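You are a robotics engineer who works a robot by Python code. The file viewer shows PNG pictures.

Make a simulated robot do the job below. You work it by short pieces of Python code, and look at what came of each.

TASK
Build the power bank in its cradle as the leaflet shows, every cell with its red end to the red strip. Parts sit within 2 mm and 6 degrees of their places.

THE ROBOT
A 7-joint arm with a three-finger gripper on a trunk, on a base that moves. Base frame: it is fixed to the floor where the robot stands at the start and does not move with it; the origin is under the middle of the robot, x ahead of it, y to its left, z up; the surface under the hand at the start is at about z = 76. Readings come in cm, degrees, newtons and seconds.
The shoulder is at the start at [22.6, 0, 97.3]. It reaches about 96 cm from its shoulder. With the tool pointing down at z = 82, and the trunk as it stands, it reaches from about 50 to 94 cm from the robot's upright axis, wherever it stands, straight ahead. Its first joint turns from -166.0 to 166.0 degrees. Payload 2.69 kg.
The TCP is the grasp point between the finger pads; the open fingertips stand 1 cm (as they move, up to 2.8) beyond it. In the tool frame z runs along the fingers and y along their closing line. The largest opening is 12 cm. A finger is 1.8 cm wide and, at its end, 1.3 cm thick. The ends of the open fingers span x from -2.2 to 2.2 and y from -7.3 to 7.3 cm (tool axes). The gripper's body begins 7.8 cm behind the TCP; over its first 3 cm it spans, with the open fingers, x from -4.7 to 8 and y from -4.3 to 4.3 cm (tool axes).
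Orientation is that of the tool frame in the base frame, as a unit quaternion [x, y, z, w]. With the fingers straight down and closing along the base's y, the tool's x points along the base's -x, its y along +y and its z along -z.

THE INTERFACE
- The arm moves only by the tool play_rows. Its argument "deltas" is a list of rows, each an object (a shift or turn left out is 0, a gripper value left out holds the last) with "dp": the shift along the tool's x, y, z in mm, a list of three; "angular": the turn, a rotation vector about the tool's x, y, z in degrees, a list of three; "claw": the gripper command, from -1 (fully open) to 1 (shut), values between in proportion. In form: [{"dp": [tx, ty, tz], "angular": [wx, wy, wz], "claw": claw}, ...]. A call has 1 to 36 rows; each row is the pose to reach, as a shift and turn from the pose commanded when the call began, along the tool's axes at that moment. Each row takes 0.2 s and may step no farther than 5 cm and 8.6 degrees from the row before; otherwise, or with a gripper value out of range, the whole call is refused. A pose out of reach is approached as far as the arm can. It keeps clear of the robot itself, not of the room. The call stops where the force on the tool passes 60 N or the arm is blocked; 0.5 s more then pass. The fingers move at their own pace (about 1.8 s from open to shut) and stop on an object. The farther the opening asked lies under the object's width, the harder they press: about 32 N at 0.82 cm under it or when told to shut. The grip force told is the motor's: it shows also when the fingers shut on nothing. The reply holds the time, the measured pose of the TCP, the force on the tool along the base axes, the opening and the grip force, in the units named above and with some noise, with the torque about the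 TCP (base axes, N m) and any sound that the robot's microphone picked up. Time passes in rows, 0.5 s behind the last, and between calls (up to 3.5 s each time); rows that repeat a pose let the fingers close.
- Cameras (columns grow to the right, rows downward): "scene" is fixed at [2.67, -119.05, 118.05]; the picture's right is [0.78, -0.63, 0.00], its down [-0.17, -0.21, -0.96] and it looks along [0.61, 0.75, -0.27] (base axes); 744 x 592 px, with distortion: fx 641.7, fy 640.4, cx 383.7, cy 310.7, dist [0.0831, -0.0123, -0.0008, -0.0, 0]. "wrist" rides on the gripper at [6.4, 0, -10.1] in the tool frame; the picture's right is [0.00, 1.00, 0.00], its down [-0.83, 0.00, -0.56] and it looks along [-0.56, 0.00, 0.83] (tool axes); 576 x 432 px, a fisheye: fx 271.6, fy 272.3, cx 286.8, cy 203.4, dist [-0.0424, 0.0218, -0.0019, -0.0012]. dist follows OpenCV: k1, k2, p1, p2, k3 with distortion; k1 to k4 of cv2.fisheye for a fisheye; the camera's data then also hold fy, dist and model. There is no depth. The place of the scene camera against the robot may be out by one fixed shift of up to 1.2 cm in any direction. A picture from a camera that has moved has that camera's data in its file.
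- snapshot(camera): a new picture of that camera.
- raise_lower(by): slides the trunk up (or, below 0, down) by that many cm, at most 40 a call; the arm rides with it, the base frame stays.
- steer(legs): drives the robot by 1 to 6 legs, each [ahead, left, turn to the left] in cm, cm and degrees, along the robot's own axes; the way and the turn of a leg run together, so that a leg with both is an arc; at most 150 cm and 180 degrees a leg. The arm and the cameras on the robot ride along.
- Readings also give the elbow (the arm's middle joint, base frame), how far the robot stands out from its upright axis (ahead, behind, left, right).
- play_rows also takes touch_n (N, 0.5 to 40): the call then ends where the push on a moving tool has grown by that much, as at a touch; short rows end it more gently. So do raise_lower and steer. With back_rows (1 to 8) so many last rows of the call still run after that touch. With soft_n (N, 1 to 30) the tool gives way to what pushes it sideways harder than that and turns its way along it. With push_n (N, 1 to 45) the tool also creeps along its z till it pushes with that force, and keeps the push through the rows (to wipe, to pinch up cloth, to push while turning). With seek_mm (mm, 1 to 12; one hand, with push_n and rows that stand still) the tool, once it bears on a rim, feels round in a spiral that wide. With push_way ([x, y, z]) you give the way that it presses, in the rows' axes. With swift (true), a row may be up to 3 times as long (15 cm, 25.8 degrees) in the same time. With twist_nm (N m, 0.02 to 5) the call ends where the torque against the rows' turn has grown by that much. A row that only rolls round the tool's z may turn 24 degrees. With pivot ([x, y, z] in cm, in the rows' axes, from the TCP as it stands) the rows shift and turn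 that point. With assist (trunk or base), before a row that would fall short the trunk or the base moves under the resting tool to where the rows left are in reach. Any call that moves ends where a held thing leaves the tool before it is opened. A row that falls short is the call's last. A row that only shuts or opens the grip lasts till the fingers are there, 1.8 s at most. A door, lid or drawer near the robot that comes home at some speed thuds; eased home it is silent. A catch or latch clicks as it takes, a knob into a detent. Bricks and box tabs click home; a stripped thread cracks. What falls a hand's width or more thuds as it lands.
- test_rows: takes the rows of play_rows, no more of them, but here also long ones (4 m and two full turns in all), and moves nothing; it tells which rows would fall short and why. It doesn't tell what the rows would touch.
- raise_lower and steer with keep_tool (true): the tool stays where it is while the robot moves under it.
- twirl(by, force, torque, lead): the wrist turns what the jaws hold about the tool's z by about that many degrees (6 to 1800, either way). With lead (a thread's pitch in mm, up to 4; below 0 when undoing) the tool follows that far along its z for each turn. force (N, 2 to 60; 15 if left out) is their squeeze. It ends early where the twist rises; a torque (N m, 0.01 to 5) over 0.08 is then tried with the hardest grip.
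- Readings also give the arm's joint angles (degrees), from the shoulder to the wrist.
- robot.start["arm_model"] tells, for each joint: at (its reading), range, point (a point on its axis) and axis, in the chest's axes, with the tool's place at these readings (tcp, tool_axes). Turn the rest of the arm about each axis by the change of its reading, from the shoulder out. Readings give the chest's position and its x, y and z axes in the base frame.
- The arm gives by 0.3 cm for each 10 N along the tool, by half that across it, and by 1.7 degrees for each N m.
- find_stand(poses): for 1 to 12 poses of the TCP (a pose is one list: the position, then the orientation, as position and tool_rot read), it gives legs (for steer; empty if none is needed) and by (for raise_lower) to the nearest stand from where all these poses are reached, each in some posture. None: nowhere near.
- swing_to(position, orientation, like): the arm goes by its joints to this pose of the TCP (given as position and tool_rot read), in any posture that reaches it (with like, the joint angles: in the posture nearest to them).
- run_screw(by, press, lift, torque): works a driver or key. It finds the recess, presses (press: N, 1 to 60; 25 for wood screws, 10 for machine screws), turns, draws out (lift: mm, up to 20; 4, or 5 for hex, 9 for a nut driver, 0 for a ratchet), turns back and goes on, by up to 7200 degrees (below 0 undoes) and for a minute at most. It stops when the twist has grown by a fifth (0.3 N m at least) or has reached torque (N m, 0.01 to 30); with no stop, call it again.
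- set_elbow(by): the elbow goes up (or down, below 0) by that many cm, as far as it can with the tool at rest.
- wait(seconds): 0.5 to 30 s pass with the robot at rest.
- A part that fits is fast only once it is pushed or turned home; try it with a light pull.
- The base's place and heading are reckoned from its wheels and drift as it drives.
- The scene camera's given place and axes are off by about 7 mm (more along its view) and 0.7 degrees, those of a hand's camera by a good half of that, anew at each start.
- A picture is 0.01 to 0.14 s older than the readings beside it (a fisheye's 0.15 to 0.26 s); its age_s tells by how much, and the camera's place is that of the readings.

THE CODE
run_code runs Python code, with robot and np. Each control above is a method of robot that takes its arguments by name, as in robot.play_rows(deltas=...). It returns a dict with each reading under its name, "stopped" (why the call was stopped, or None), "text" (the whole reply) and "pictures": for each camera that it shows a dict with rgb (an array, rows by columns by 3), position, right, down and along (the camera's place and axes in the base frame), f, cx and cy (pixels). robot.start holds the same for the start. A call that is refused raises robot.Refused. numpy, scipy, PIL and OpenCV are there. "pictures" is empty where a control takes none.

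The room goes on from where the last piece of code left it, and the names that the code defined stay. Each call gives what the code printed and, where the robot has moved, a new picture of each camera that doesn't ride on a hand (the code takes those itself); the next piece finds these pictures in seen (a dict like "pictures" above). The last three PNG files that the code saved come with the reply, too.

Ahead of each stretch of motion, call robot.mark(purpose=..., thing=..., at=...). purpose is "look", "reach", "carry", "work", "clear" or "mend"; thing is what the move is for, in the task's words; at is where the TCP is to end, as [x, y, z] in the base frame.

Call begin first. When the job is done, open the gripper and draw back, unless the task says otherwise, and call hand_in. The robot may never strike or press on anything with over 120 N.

Request:
begin()

```text
The code runs in /workdir/runs/start0.
time: 0.0
position: [57.39, -2.28, 103.16]
tool_rot: [0.001, 1.0, 0.0, 0.0]
force: [0.4, -0.1, 0.6]
wrist_torque: [0.0, 0.02, -0.01]
gripper_width: 11.98
gripper_force: 0.1
joint angles: [-59.1, 110.4, 54.6, 113.1, 55.0, 111.2, 112.7]
elbow: [41.93, 26.65, 111.78]
trunk travel left (down, up): [-55.0, 6.3]
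robot x, y, heading: [-0.32, 0.08, 0.0]
stands out: [62.1, 30.6, 33.5, 30.6]
chest position: [12.48, -0.0, 97.34]
chest axes: [[1.0, 0.0, 0.0], [0.0, 1.0, 0.0], [0.0, 0.0, 1.0]]
at 0 s; pictures: scene
```

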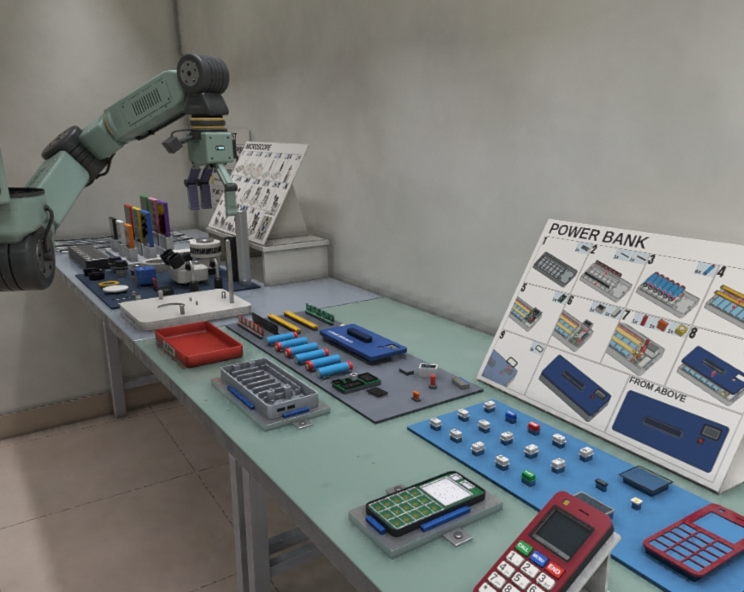

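```python
from PIL import Image
import cv2
print(robot.start.keys())
print(robot.start['arm_model'])
s=robot.snapshot(camera='scene'); w=robot.snapshot(camera='wrist')
print(s['text'])
P=s['pictures']['scene']; W=w['pictures']['wrist']
print({k:v for k,v in P.items() if k!='rgb'})
print({k:v for k,v in W.items() if k!='rgb'})
im=Image.fromarray(P['rgb'])
im.crop((470,200,744,500)).resize((274*4,300*4),Image.LANCZOS).save('leaf.png')
im.crop((140,280,500,450)).resize((360*4,170*4),Image.LANCZOS).save('parts.png')
Image.fromarray(W['rgb']).resize((1152,864),Image.LANCZOS).save('wrist.png')
```

```text
dict_keys(['stopped', 'text', 'time', 'position', 'tool_rot', 'force', 'wrist_torque', 'gripper_width', 'gripper_force', 'joint angles', 'elbow', 'trunk travel left (down, up)', 'robot x, y, heading', 'stands out', 'chest position', 'chest axes', 'pictures', 'arm_model'])
{'at': [-59.06, 110.44, 54.59, 113.07, 55.05, 111.22, 112.68], 'range': [[-164.0, 164.0], [-66.0, 124.0], [-147.0, 147.0], [2.0, 147.0], [-164.0, 164.0], [-115.0, 115.0], [-172.0, 172.0]], 'point': [[10.0, 0.0, 10.0], [10.0, 0.0, 0.0], [15.2, 8.68, 3.77], [29.44, 26.84, 14.49], [35.96, 18.72, 20.55], [44.74, -2.33, 29.43], [44.74, -2.34, 22.43]], 'axis': [[0.0, 0.0, -1.0], [0.8577, -0.5141, 0.0], [0.4817, 0.8037, 0.3493], [0.6433, -0.0537, -0.7637], [0.3586, -0.8602, 0.3626], [0.9229, 0.3849, 0.0003], [0.0005, -0.0005, -1.0]], 'slides': [False, False, False, False, False, False, False], 'tcp': [44.75, -2.35, 5.89], 'tool_axes': [[-1.0, 0.0006, -0.0005], [0.0006, 1.0, -0.0005], [0.0005, -0.0005, -1.0]]}
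taken
{'position': array([   2.67, -119.05,  118.05]), 'right': array([ 0.7752, -0.6317,  0.    ]), 'down': array([-0.1694, -0.2079, -0.9634]), 'along': array([ 0.6086,  0.7468, -0.2681]), 'f': 641.7, 'cx': 383.7, 'cy': 310.7, 'fy': 640.4, 'dist': array([ 0.0831, -0.0123, -0.0008, -0.    ,  0.    ]), 'model': 'radial', 'age_s': 0.054}
{'position': array([ 50.78,  -2.31, 113.39]), 'right': array([-2.7e-03,  1.0e+00, -9.0e-04]), 'down': array([0.83  , 0.0028, 0.5578]), 'along': array([ 5.578e-01,  8.000e-04, -8.300e-01]), 'f': 271.6, 'cx': 286.8, 'cy': 203.4, 'fy': 272.3, 'dist': array([-0.0424,  0.0218, -0.0019, -0.0012]), 'model': 'fisheye', 'age_s': 0.215}
at 0 s; pictures: leaf.png, parts.png, wrist.png
```

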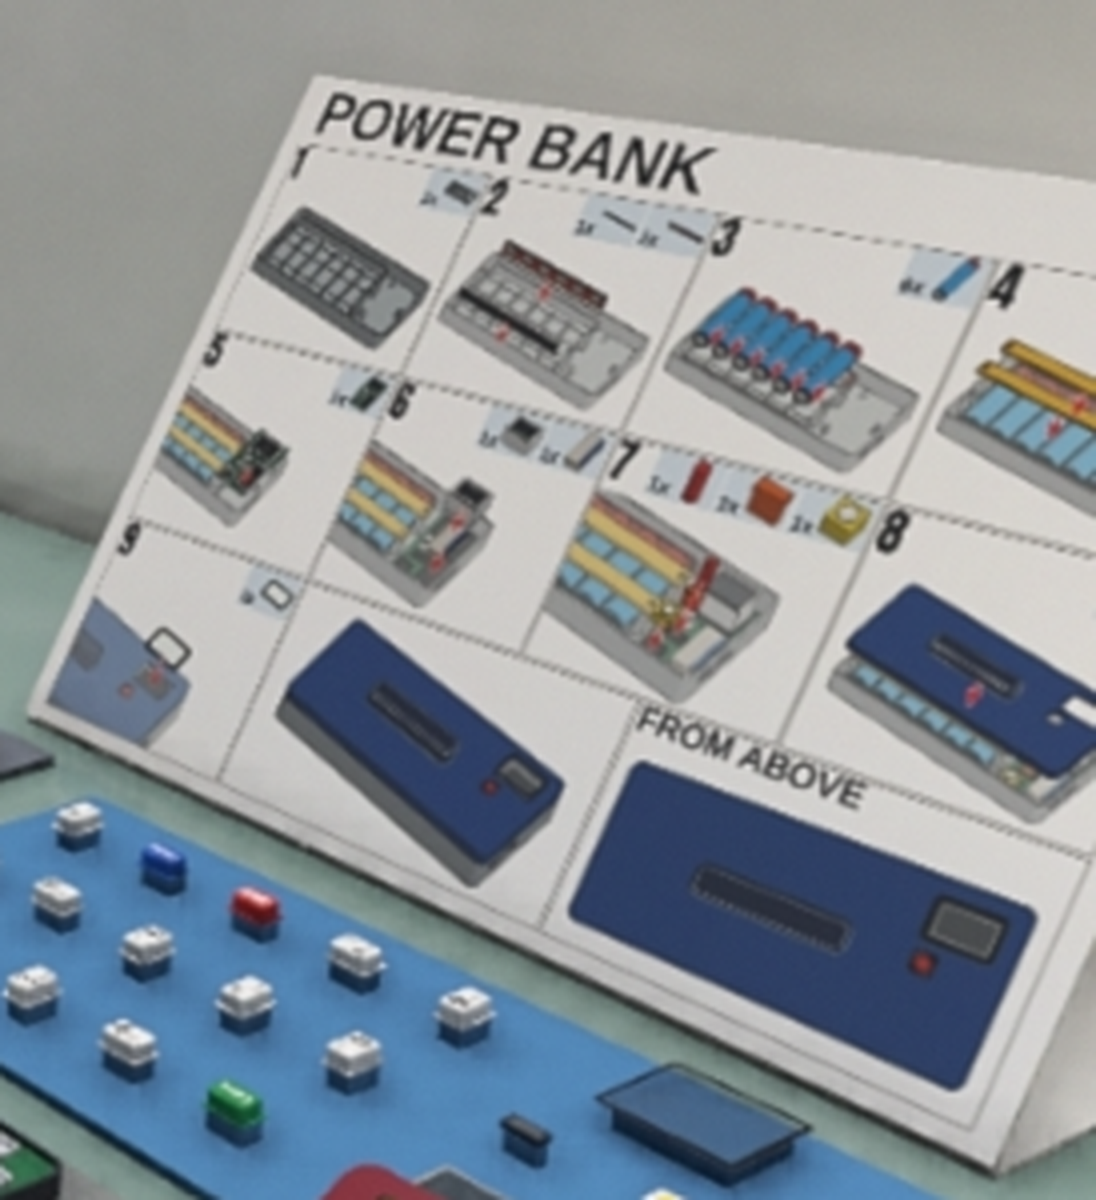

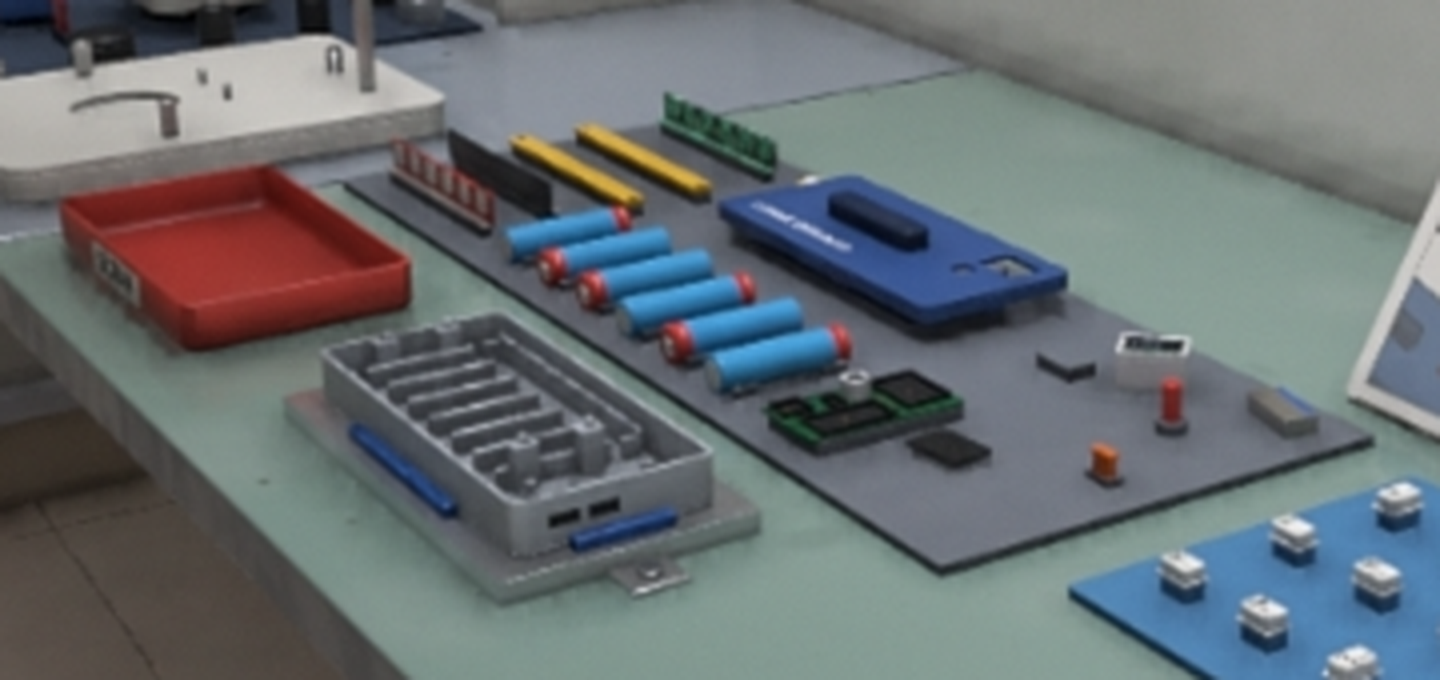

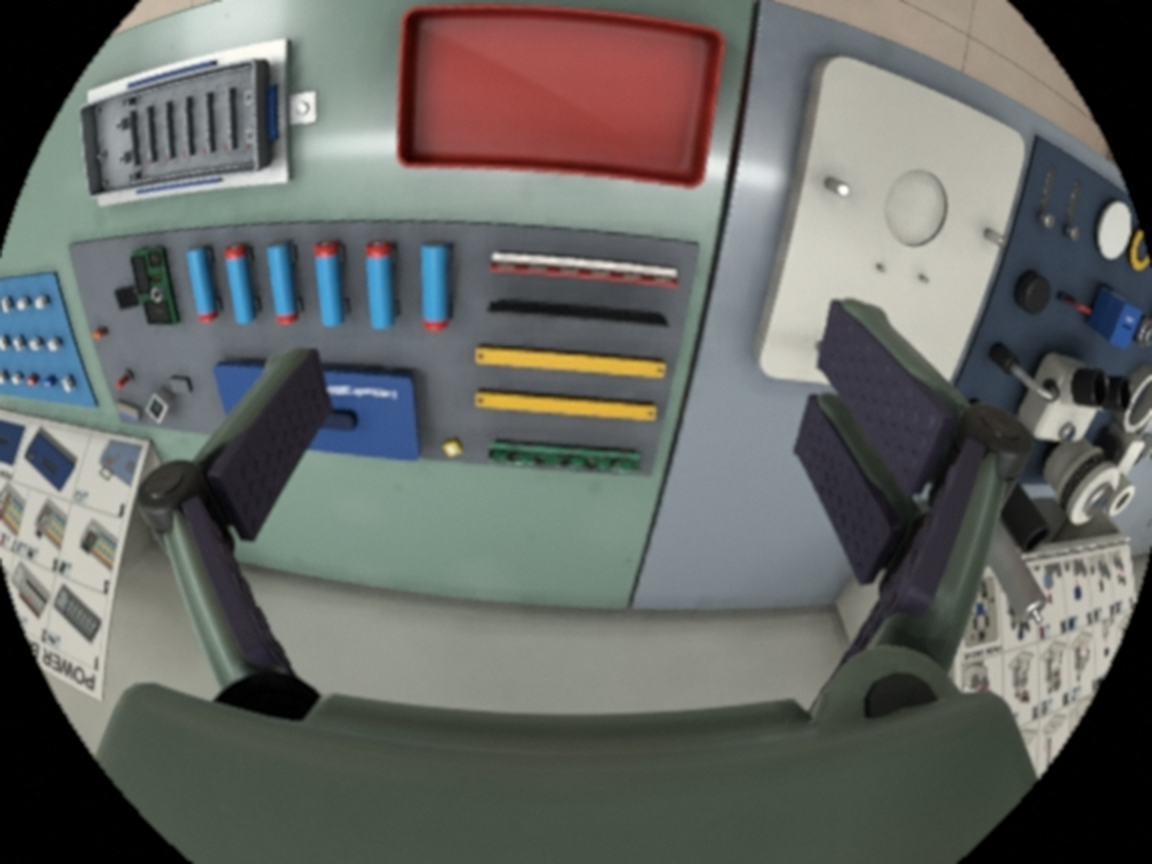

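```python
from scipy.spatial.transform import Rotation as Rot
import pickle
def Rcam(P): 
    R=np.array([P['right'],P['down'],P['along']],float)
    U,_,Vt=np.linalg.svd(R); return U@Vt
def proj(P,X):
    X=np.atleast_2d(np.array(X,float)); Xc=(X-P['position'])@Rcam(P).T
    k=P['dist']
    if P['model']=='fisheye':
        r=np.hypot(Xc[:,0],Xc[:,1])+1e-12; th=np.arctan2(r,Xc[:,2])
        td=th*(1+k[0]*th**2+k[1]*th**4+k[2]*th**6+k[3]*th**8)
        x=Xc[:,0]/r*td; y=Xc[:,1]/r*td
    else:
        a=Xc[:,0]/Xc[:,2]; b=Xc[:,1]/Xc[:,2]; r2=a*a+b*b
        f=1+k[0]*r2+k[1]*r2**2+k[4]*r2**3
        x=a*f+2*k[2]*a*b+k[3]*(r2+2*a*a); y=b*f+k[2]*(r2+2*b*b)+2*k[3]*a*b
    return np.stack([x*P['f']+P['cx'],y*P['fy']+P['cy']],1)
def ray(P,uv):
    uv=np.atleast_2d(np.array(uv,float)); x=(uv[:,0]-P['cx'])/P['f']; y=(uv[:,1]-P['cy'])/P['fy']; k=P['dist']
    if P['model']=='fisheye':
        td=np.hypot(x,y)+1e-12; th=td.copy()
        for i in range(20): th=td/(1+k[0]*th**2+k[1]*th**4+k[2]*th**6+k[3]*th**8)
        d=np.stack([np.sin(th)*x/td,np.sin(th)*y/td,np.cos(th)],1)
    else:
        a=x.copy();b=y.copy()
        for i in range(20):
            r2=a*a+b*b; f=1+k[0]*r2+k[1]*r2**2+k[4]*r2**3
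            a=(x-2*k[2]*a*b-k[3]*(r2+2*a*a))/f; b=(y-k[2]*(r2+2*b*b)-2*k[3]*a*b)/f
        d=np.stack([a,b,np.ones_like(a)],1); d/=np.linalg.norm(d,axis=1)[:,None]
    return d@Rcam(P)
def onz(P,uv,z):
    d=ray(P,uv); t=(z-P['position'][2])/d[:,2]; return P['position']+d*t[:,None]
def tri(obs):
    A=np.zeros((3,3));b=np.zeros(3)
    for P,uv in obs:
        d=ray(P,uv)[0]; M=np.eye(3)-np.outer(d,d); A+=M; b+=M@P['position']
    X=np.linalg.solve(A,b)
    return X,[np.round(proj(P,X)[0]-uv,1) for P,uv in obs]
def snap(cam='wrist',n=6):
    ps=[robot.snapshot(camera=cam)['pictures'][cam] for i in range(n)]
    P=dict(ps[-1]); P['rgb']=np.mean([p['rgb'].astype(float) for p in ps],0).round().astype(np.uint8)
    for k in ['position','right','down','along']: P[k]=np.mean([p[k] for p in ps],0)
    P['spread']=np.std([p['position'] for p in ps],0)
    return P
def plane(P,o,u,v,w,h,s):
    # o: top-left, u right, v down unit vecs, w,h cm, s px/cm
    jj,ii=np.meshgrid(np.arange(int(w*s)),np.arange(int(h*s)))
    X=np.array(o)+jj.reshape(-1,1)/s*np.array(u)+ii.reshape(-1,1)/s*np.array(v)
    uv=proj(P,X).astype(np.float32).reshape(jj.shape+(2,))
    return cv2.remap(P['rgb'],uv[...,0],uv[...,1],cv2.INTER_CUBIC)
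def ortho(P,x0,x1,y0,y1,z,s=40,grid=1,name=None,gam=1):
    # picture: right=+y, down=+x
    im=plane(P,[x0,y0,z],[0,1,0],[1,0,0],y1-y0,x1-x0,s).copy()
    if gam!=1: im=(255*(im/255.)**gam).astype(np.uint8)
    if grid:
        for x in np.arange(np.ceil(x0/grid)*grid,x1,grid):
            r=int(round((x-x0)*s)); cv2.line(im,(0,r),(12,r),(255,255,0),1); cv2.putText(im,'%g'%x,(14,r+4),0,0.4,(255,255,0),1)
        for y in np.arange(np.ceil(y0/grid)*grid,y1,grid):
            c=int(round((y-y0)*s)); cv2.line(im,(c,0),(c,12),(255,255,0),1); cv2.putText(im,'%g'%y,(c-12,24),0,0.4,(255,255,0),1)
    if name: Image.fromarray(im).save(name)
    return im
def crop(P,u0,v0,u1,v1,s,name=None,step=10,gam=1):
    M=np.array([[1/s,0,u0],[0,1/s,v0]],float)
    im=cv2.warpAffine(P['rgb'],M,(int((u1-u0)*s),int((v1-v0)*s)),flags=cv2.INTER_CUBIC|cv2.WARP_INVERSE_MAP)
    if gam!=1: im=(255*(im/255.)**gam).astype(np.uint8)
    if step:
        for u in range(int(np.ceil(u0/step)*step),int(u1),step):
            c=int(round((u-u0)*s)); cv2.line(im,(c,0),(c,8),(255,255,0),1); cv2.putText(im,str(u),(c-12,20),0,0.4,(255,255,0),1)
        for v in range(int(np.ceil(v0/step)*step),int(v1),step):
            r=int(round((v-v0)*s)); cv2.line(im,(0,r),(8,r),(255,255,0),1); cv2.putText(im,str(v),(10,r+4),0,0.4,(255,255,0),1)
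    if name: Image.fromarray(im).save(name)
    return im
S0=snap('scene',12); W0=snap('wrist',12)
print(W0['spread'],W0['position'])
ortho(W0,40,85,-55,15,76,s=20,grid=5,name='a.png')
ortho(S0,40,85,-55,15,76,s=20,grid=5,name='b.png')
crop(S0,470,205,744,500,4.5,'c.png',step=20)
```

```text
[7.10542736e-15 4.44089210e-16 2.84217094e-14] [ 50.78  -2.31 113.39]
at 0 s; pictures: a.png, b.png, c.png
```

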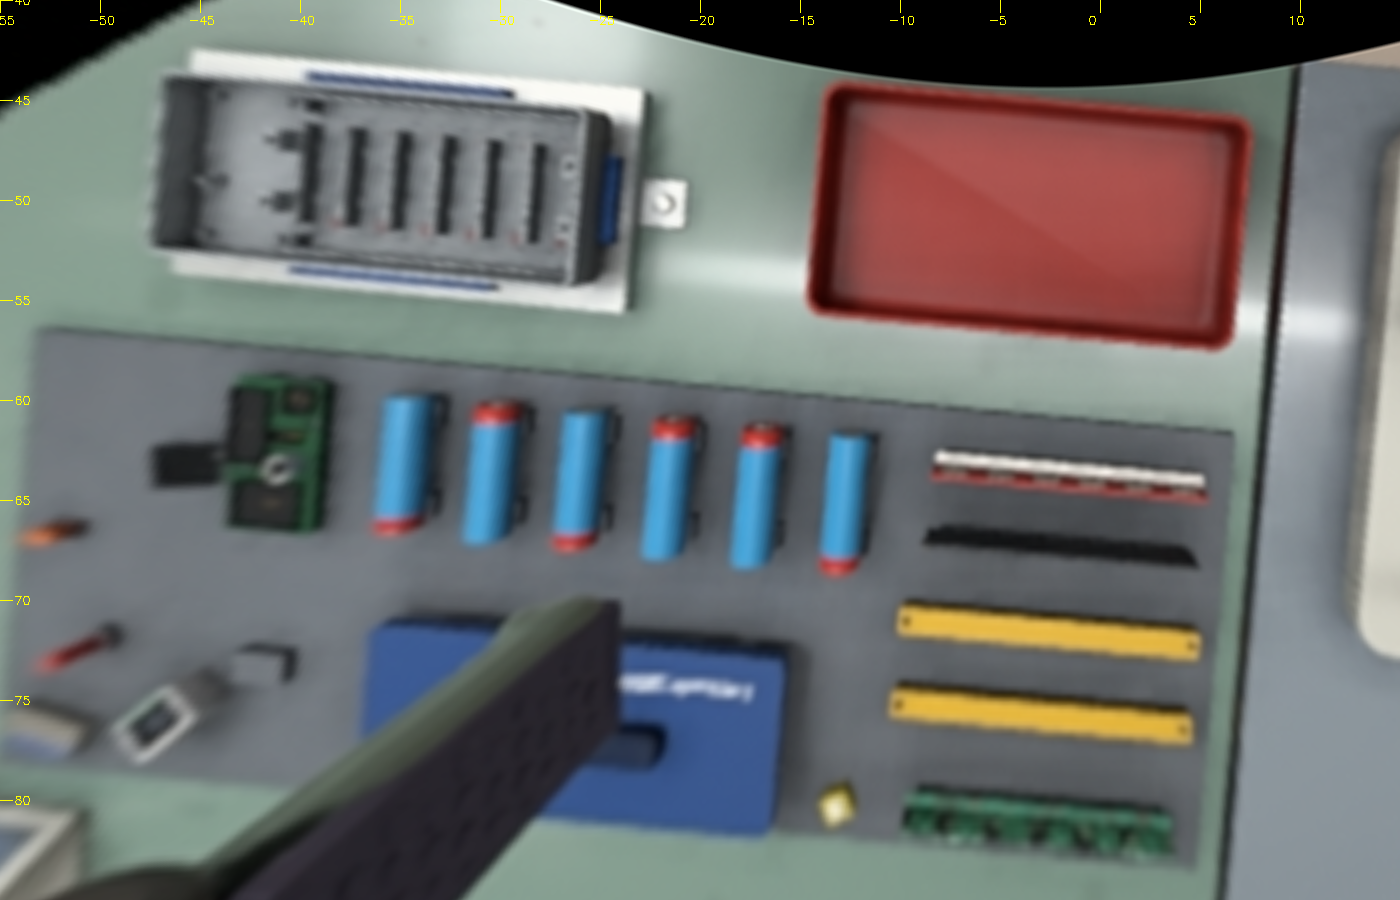

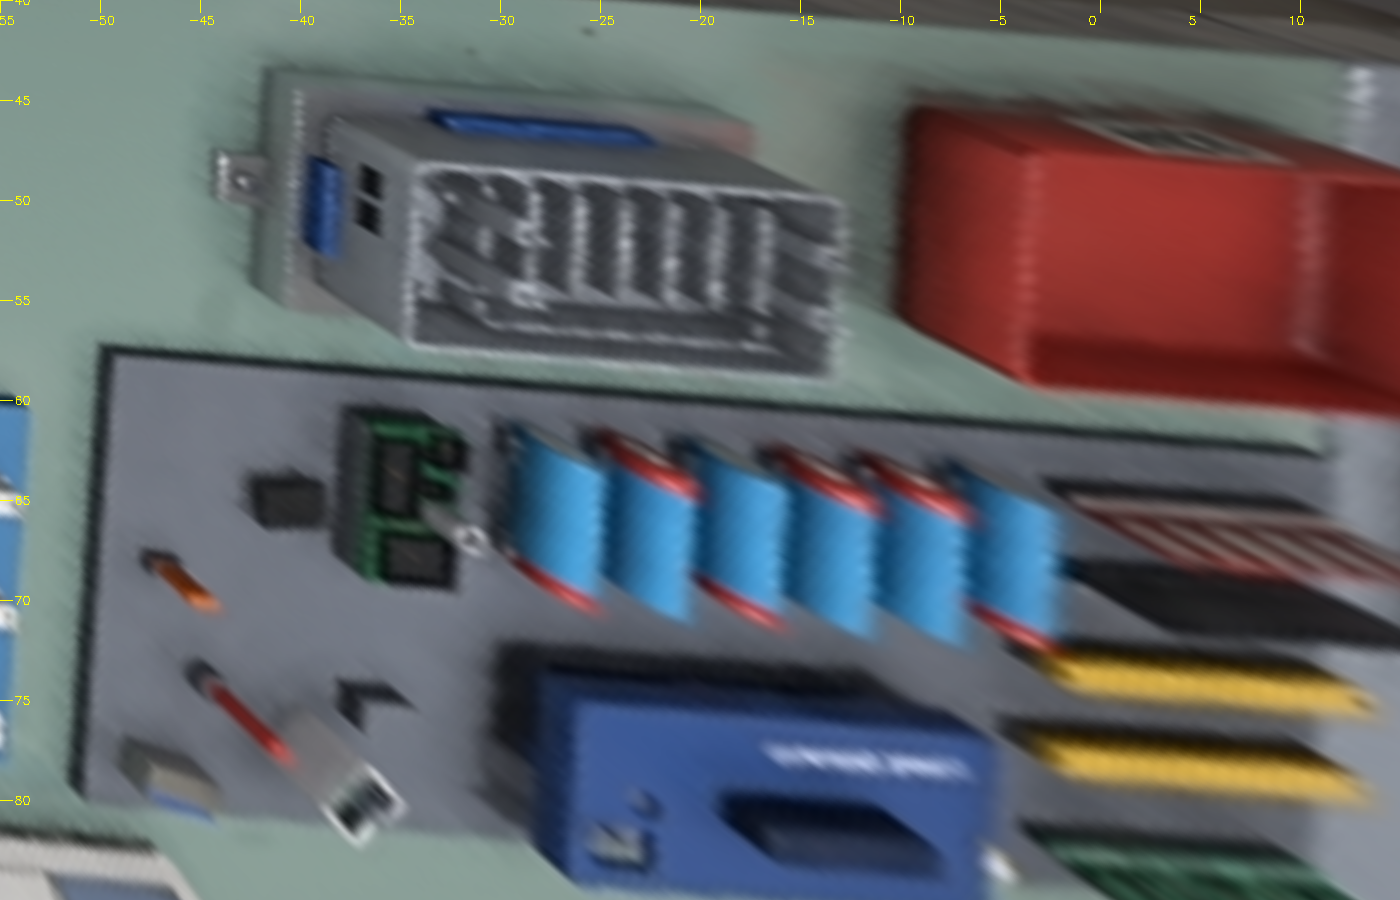

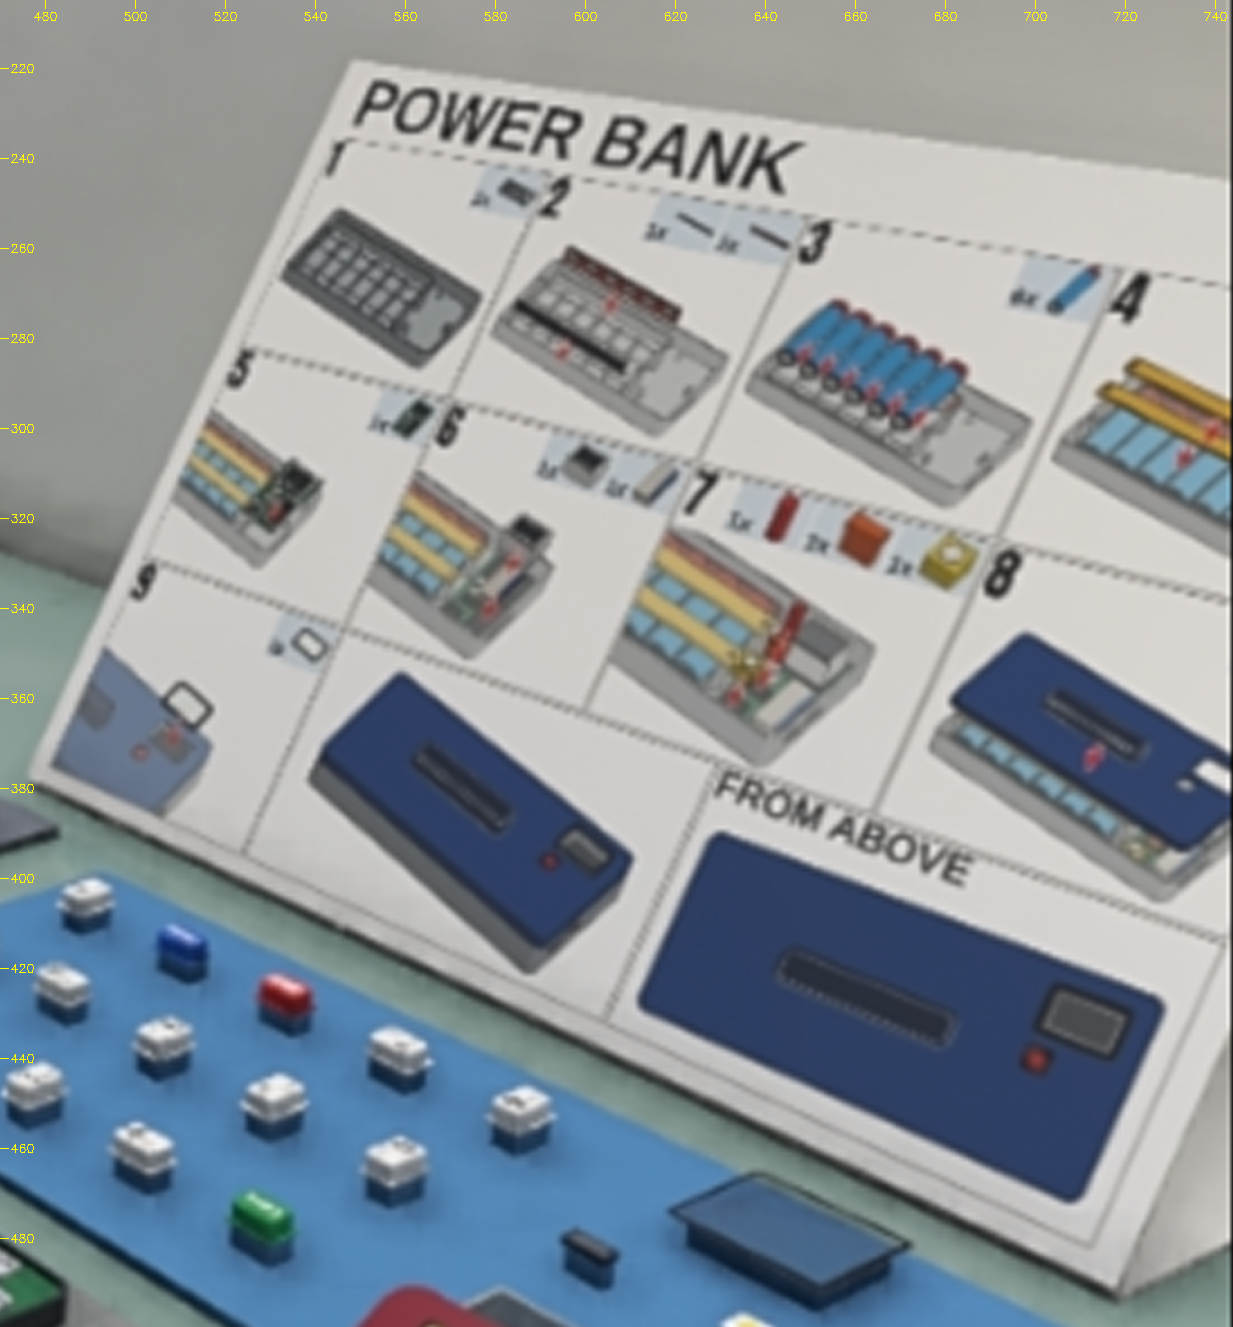

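```python
from scipy.optimize import least_squares
AM=robot.start['arm_model']
def fk(q):
    R=np.eye(3);t=np.zeros(3);pts=[]
    for i in range(7):
        a=np.array(AM['axis'][i]);a=a/np.linalg.norm(a);p=np.array(AM['point'][i])
        pts.append(R@p+t)
        Ri=Rot.from_rotvec(a*np.radians(q[i]-AM['at'][i])).as_matrix()
        t=R@(p-Ri@p)+t; R=R@Ri
    return R@np.array(AM['tcp'])+t, R@np.array(AM['tool_axes']).T, pts
def Rdown(yaw):
    return Rot.from_euler('z',yaw,degrees=True).as_matrix()@np.diag([-1.,1,-1])
rng=np.array(AM['range'])
def ik(p,R,q0):
    def f(q):
        a,b,_=fk(q); 
        lim=np.maximum(0,rng[:,0]+20-q)+np.maximum(0,q-rng[:,1]+20)
        return np.r_[(a-p),Rot.from_matrix(b@R.T).as_rotvec()*30,lim*0.003,(q-q0)*0.0003]
    r=least_squares(f,np.clip(q0,rng[:,0]+.1,rng[:,1]-.1),bounds=(rng[:,0],rng[:,1]))
    return r.x,np.linalg.norm(r.fun[:6])
q0=np.array(AM['at'])
pts={'crL':(49,-25,79),'crR':(48,-41,79),'crUp':(49,-30,90),'far':(76,-50,78),'yel':(74,-2,77),'led':(79,-13,77),'strip':(62,-2,78)}
for base in [(0,0),(0,-10),(-4,-15),(-6,-20),(-8,-25)]:
  for dz in [0,5]:
    ch=np.array([12.48+base[0],base[1],97.34+dz]); out=[]
    for k,p in pts.items():
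        q,e=ik(np.array(p)-ch,Rdown(0),q0); out.append('%s %.0f/%.1f j7=%.0f'%(k,np.min(np.minimum(q-rng[:,0],rng[:,1]-q)[:6]),e,q[6]))
    print(base,dz,out)
# leaflet rectified by homography
src=np.float32([[548,218],[790,253],[719,493],[475,378]])
S0b=snap('scene',30)
img=S0b['rgb'].astype(np.float32)
big=cv2.resize(img,None,fx=6,fy=6,interpolation=cv2.INTER_LANCZOS4)
bl=cv2.GaussianBlur(big,(0,0),5); sh=np.clip(big+1.2*(big-bl),0,255).astype(np.uint8)
Image.fromarray(sh[6*280:6*385,6*495:6*700]).resize((205*7,105*7),Image.LANCZOS).save('a.png')
crop(W0,0,195,85,355,7,'b.png')
```

```text
(0, 0) 0 ['crL 17/0.0 j7=72', 'crR 24/0.0 j7=69', 'crUp 18/0.0 j7=72', 'far 9/0.8 j7=132', 'yel 22/0.0 j7=128', 'led 23/0.0 j7=125', 'strip 22/0.0 j7=115']
(0, 0) 5 ['crL 16/0.0 j7=71', 'crR 25/0.0 j7=68', 'crUp 20/0.0 j7=72', 'far 9/0.7 j7=132', 'yel 26/0.0 j7=128', 'led 26/0.0 j7=125', 'strip 22/0.0 j7=115']
(0, -10) 0 ['crL 6/0.0 j7=81', 'crR 24/0.0 j7=68', 'crUp 17/0.0 j7=78', 'far 22/0.0 j7=115', 'yel 22/0.0 j7=139', 'led 22/0.0 j7=133', 'strip 21/0.0 j7=130']
(0, -10) 5 ['crL 6/0.0 j7=80', 'crR 23/0.0 j7=68', 'crUp 14/0.0 j7=78', 'far 25/0.0 j7=115', 'yel 26/0.0 j7=139', 'led 26/0.0 j7=133', 'strip 24/0.0 j7=130']
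(-4, -15) 0 ['crL 9/0.0 j7=93', 'crR 22/0.0 j7=77', 'crUp 19/0.0 j7=89', 'far 22/0.0 j7=122', 'yel 22/0.0 j7=150', 'led 22/0.0 j7=143', 'strip 21/0.0 j7=140']
(-4, -15) 5 ['crL 9/0.0 j7=93', 'crR 22/0.0 j7=76', 'crUp 15/0.0 j7=89', 'far 25/0.0 j7=122', 'yel 26/0.0 j7=150', 'led 26/0.0 j7=143', 'strip 25/0.0 j7=140']
(-6, -20) 0 ['crL 11/0.0 j7=103', 'crR 20/0.0 j7=83', 'crUp 19/0.0 j7=99', 'far 22/0.0 j7=125', 'yel 21/0.0 j7=158', 'led 22/0.0 j7=151', 'strip 21/0.0 j7=149']
(-6, -20) 5 ['crL 10/0.0 j7=103', 'crR 19/0.0 j7=82', 'crUp 15/0.0 j7=97', 'far 25/0.0 j7=125', 'yel 27/0.0 j7=158', 'led 26/0.0 j7=151', 'strip 25/0.0 j7=149']
(-8, -25) 0 ['crL 14/0.0 j7=113', 'crR 18/0.0 j7=90', 'crUp 19/0.0 j7=108', 'far 22/0.0 j7=129', 'yel 22/0.0 j7=168', 'led 22/0.0 j7=160', 'strip 20/0.0 j7=157']
(-8, -25) 5 ['crL 13/0.0 j7=113', 'crR 18/0.0 j7=90', 'crUp 17/0.0 j7=106', 'far 25/0.0 j7=129', 'yel 27/0.0 j7=167', 'led 27/0.0 j7=160', 'strip 26/0.0 j7=157']
at 0 s; pictures: a.png, b.png
```

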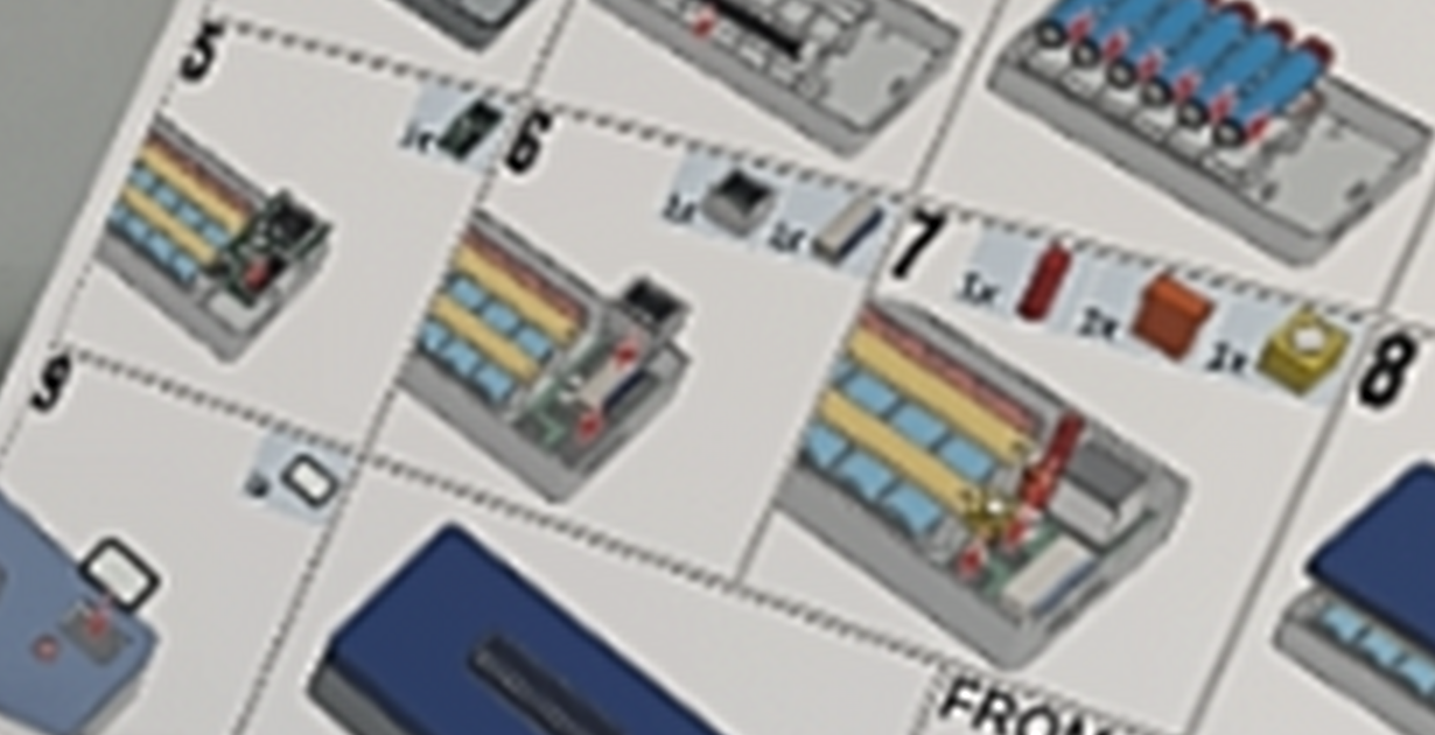

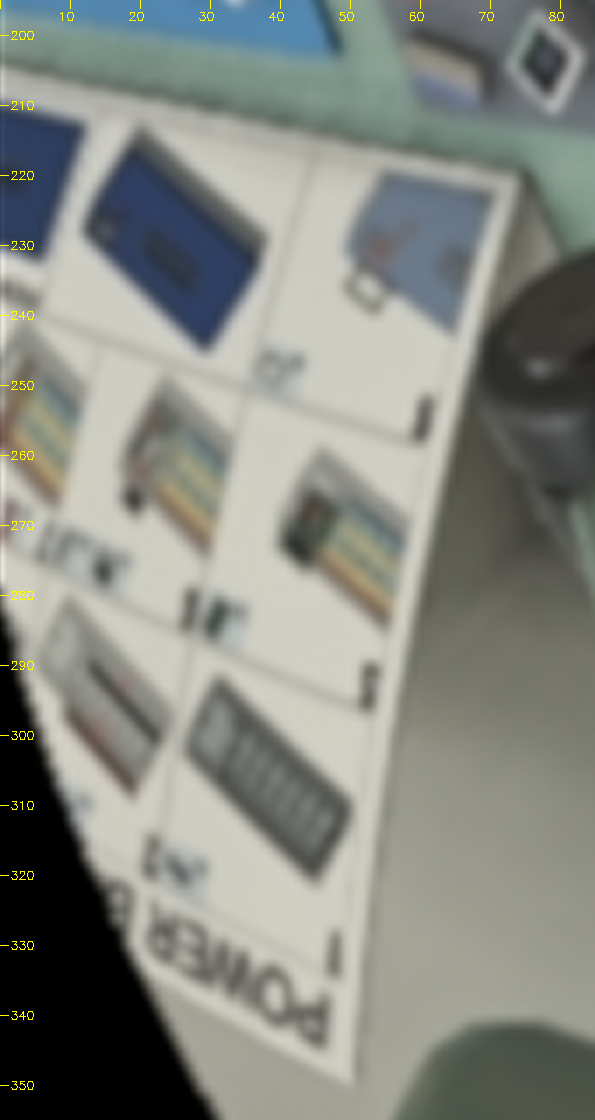

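```python
robot.mark(purpose='reach',thing='power bank parts',at=[51.3,-22.3,103.2])
r=robot.steer(legs=[[-6,-20,0]]); print(r['text'])
W1=snap('wrist',10); S1=snap('scene',10)
print({k:v for k,v in W1.items() if k!='rgb'})
crop(W1,0,0,576,432,2.2,'a.png',step=50)
ortho(W1,42,82,-53,7,77,s=24,grid=5,name='b.png')
```

```text
time: 2.3
position: [51.43, -22.42, 103.29]
tool_rot: [0.002, 1.0, 0.0, -0.001]
force: [0.7, 0.3, -0.4]
wrist_torque: [-0.01, -0.03, 0.01]
gripper_width: 11.98
gripper_force: 0.0
joint angles: [-59.1, 110.5, 54.6, 113.1, 55.1, 111.2, 112.7]
elbow: [36.1, 6.81, 111.88]
trunk travel left (down, up): [-55.0, 6.3]
robot x, y, heading: [-5.87, -19.64, -0.3]
stands out: [62.1, 30.6, 33.5, 30.6]
chest position: [6.53, -19.8, 97.21]
chest axes: [[1.0, -0.0049, 0.0], [0.0049, 1.0, -0.0002], [0.0, 0.0002, 1.0]]
{'position': array([ 44.86, -22.28, 113.48]), 'right': array([ 0.002 ,  1.    , -0.0012]), 'down': array([ 0.8303, -0.001 ,  0.5573]), 'along': array([ 0.5573, -0.0022, -0.8303]), 'f': 271.6, 'cx': 286.8, 'cy': 203.4, 'fy': 272.3, 'dist': array([-0.0424,  0.0218, -0.0019, -0.0012]), 'model': 'fisheye', 'age_s': 0.195, 'spread': array([7.10542736e-15, 0.00000000e+00, 1.42108547e-14])}
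at 2 s; pictures: scene, a.png, b.png
```

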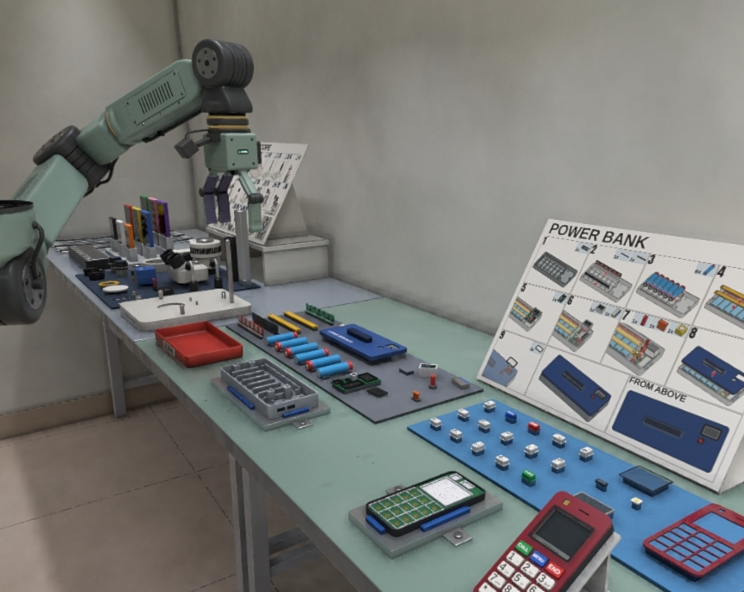

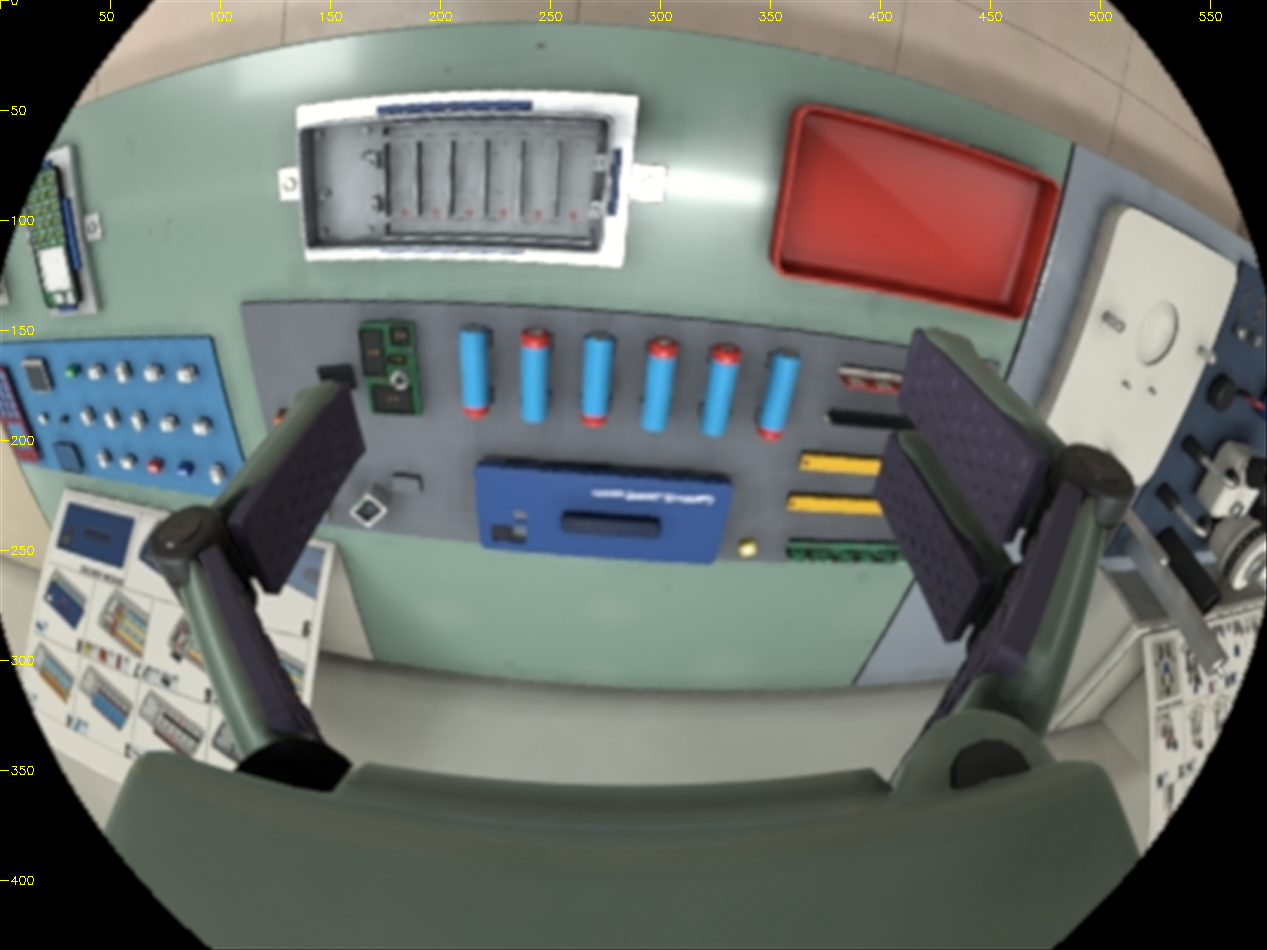

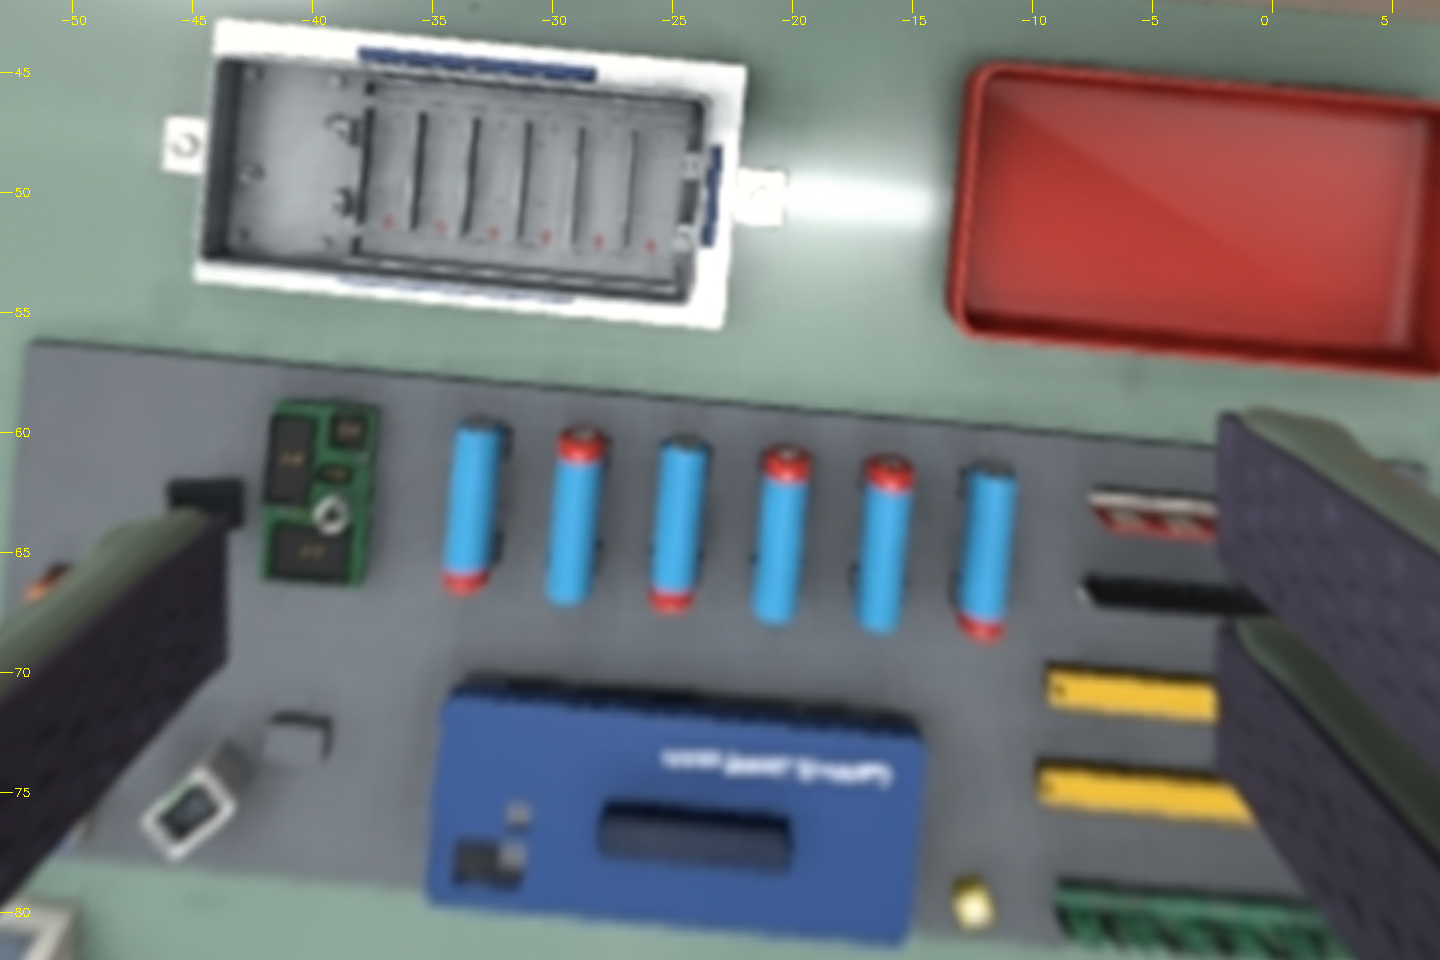

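```python
def deconv(P,sig=0.9,k=0.01):
    im=P.get('raw',P['rgb']).astype(float)
    im=np.pad(im,((16,16),(16,16),(0,0)),mode='reflect')
    fy=np.fft.fftfreq(im.shape[0])[:,None];fx=np.fft.fftfreq(im.shape[1])[None,:]
    H=np.exp(-2*np.pi**2*sig**2*(fx**2+fy**2))
    G=H*(1+k)/(H*H+k)
    o=np.stack([np.fft.ifft2(np.fft.fft2(im[...,c])*G).real for c in range(3)],-1)[16:-16,16:-16]
    Q=dict(P);Q['rgb']=np.clip(o,0,255).astype(np.uint8);return Q
def snap(cam='wrist',n=10):
    ps=[robot.snapshot(camera=cam)['pictures'][cam] for i in range(n)]
    P=dict(ps[-1]); P['raw']=np.mean([p['rgb'].astype(np.float32) for p in ps],0); P['rgb']=P['raw'].round().astype(np.uint8)
    return P
W1=snap('wrist',30); S1=snap('scene',30)
crop(deconv(S1,0.7,0.01),205,350,335,435,11,'a.png')
crop(deconv(W1,0.8,0.01),120,35,310,130,7.5,'b.png')
crop(deconv(S1,0.7,0.01),220,295,350,360,11,'c.png')
```

```text
at 2 s; pictures: a.png, b.png, c.png
```

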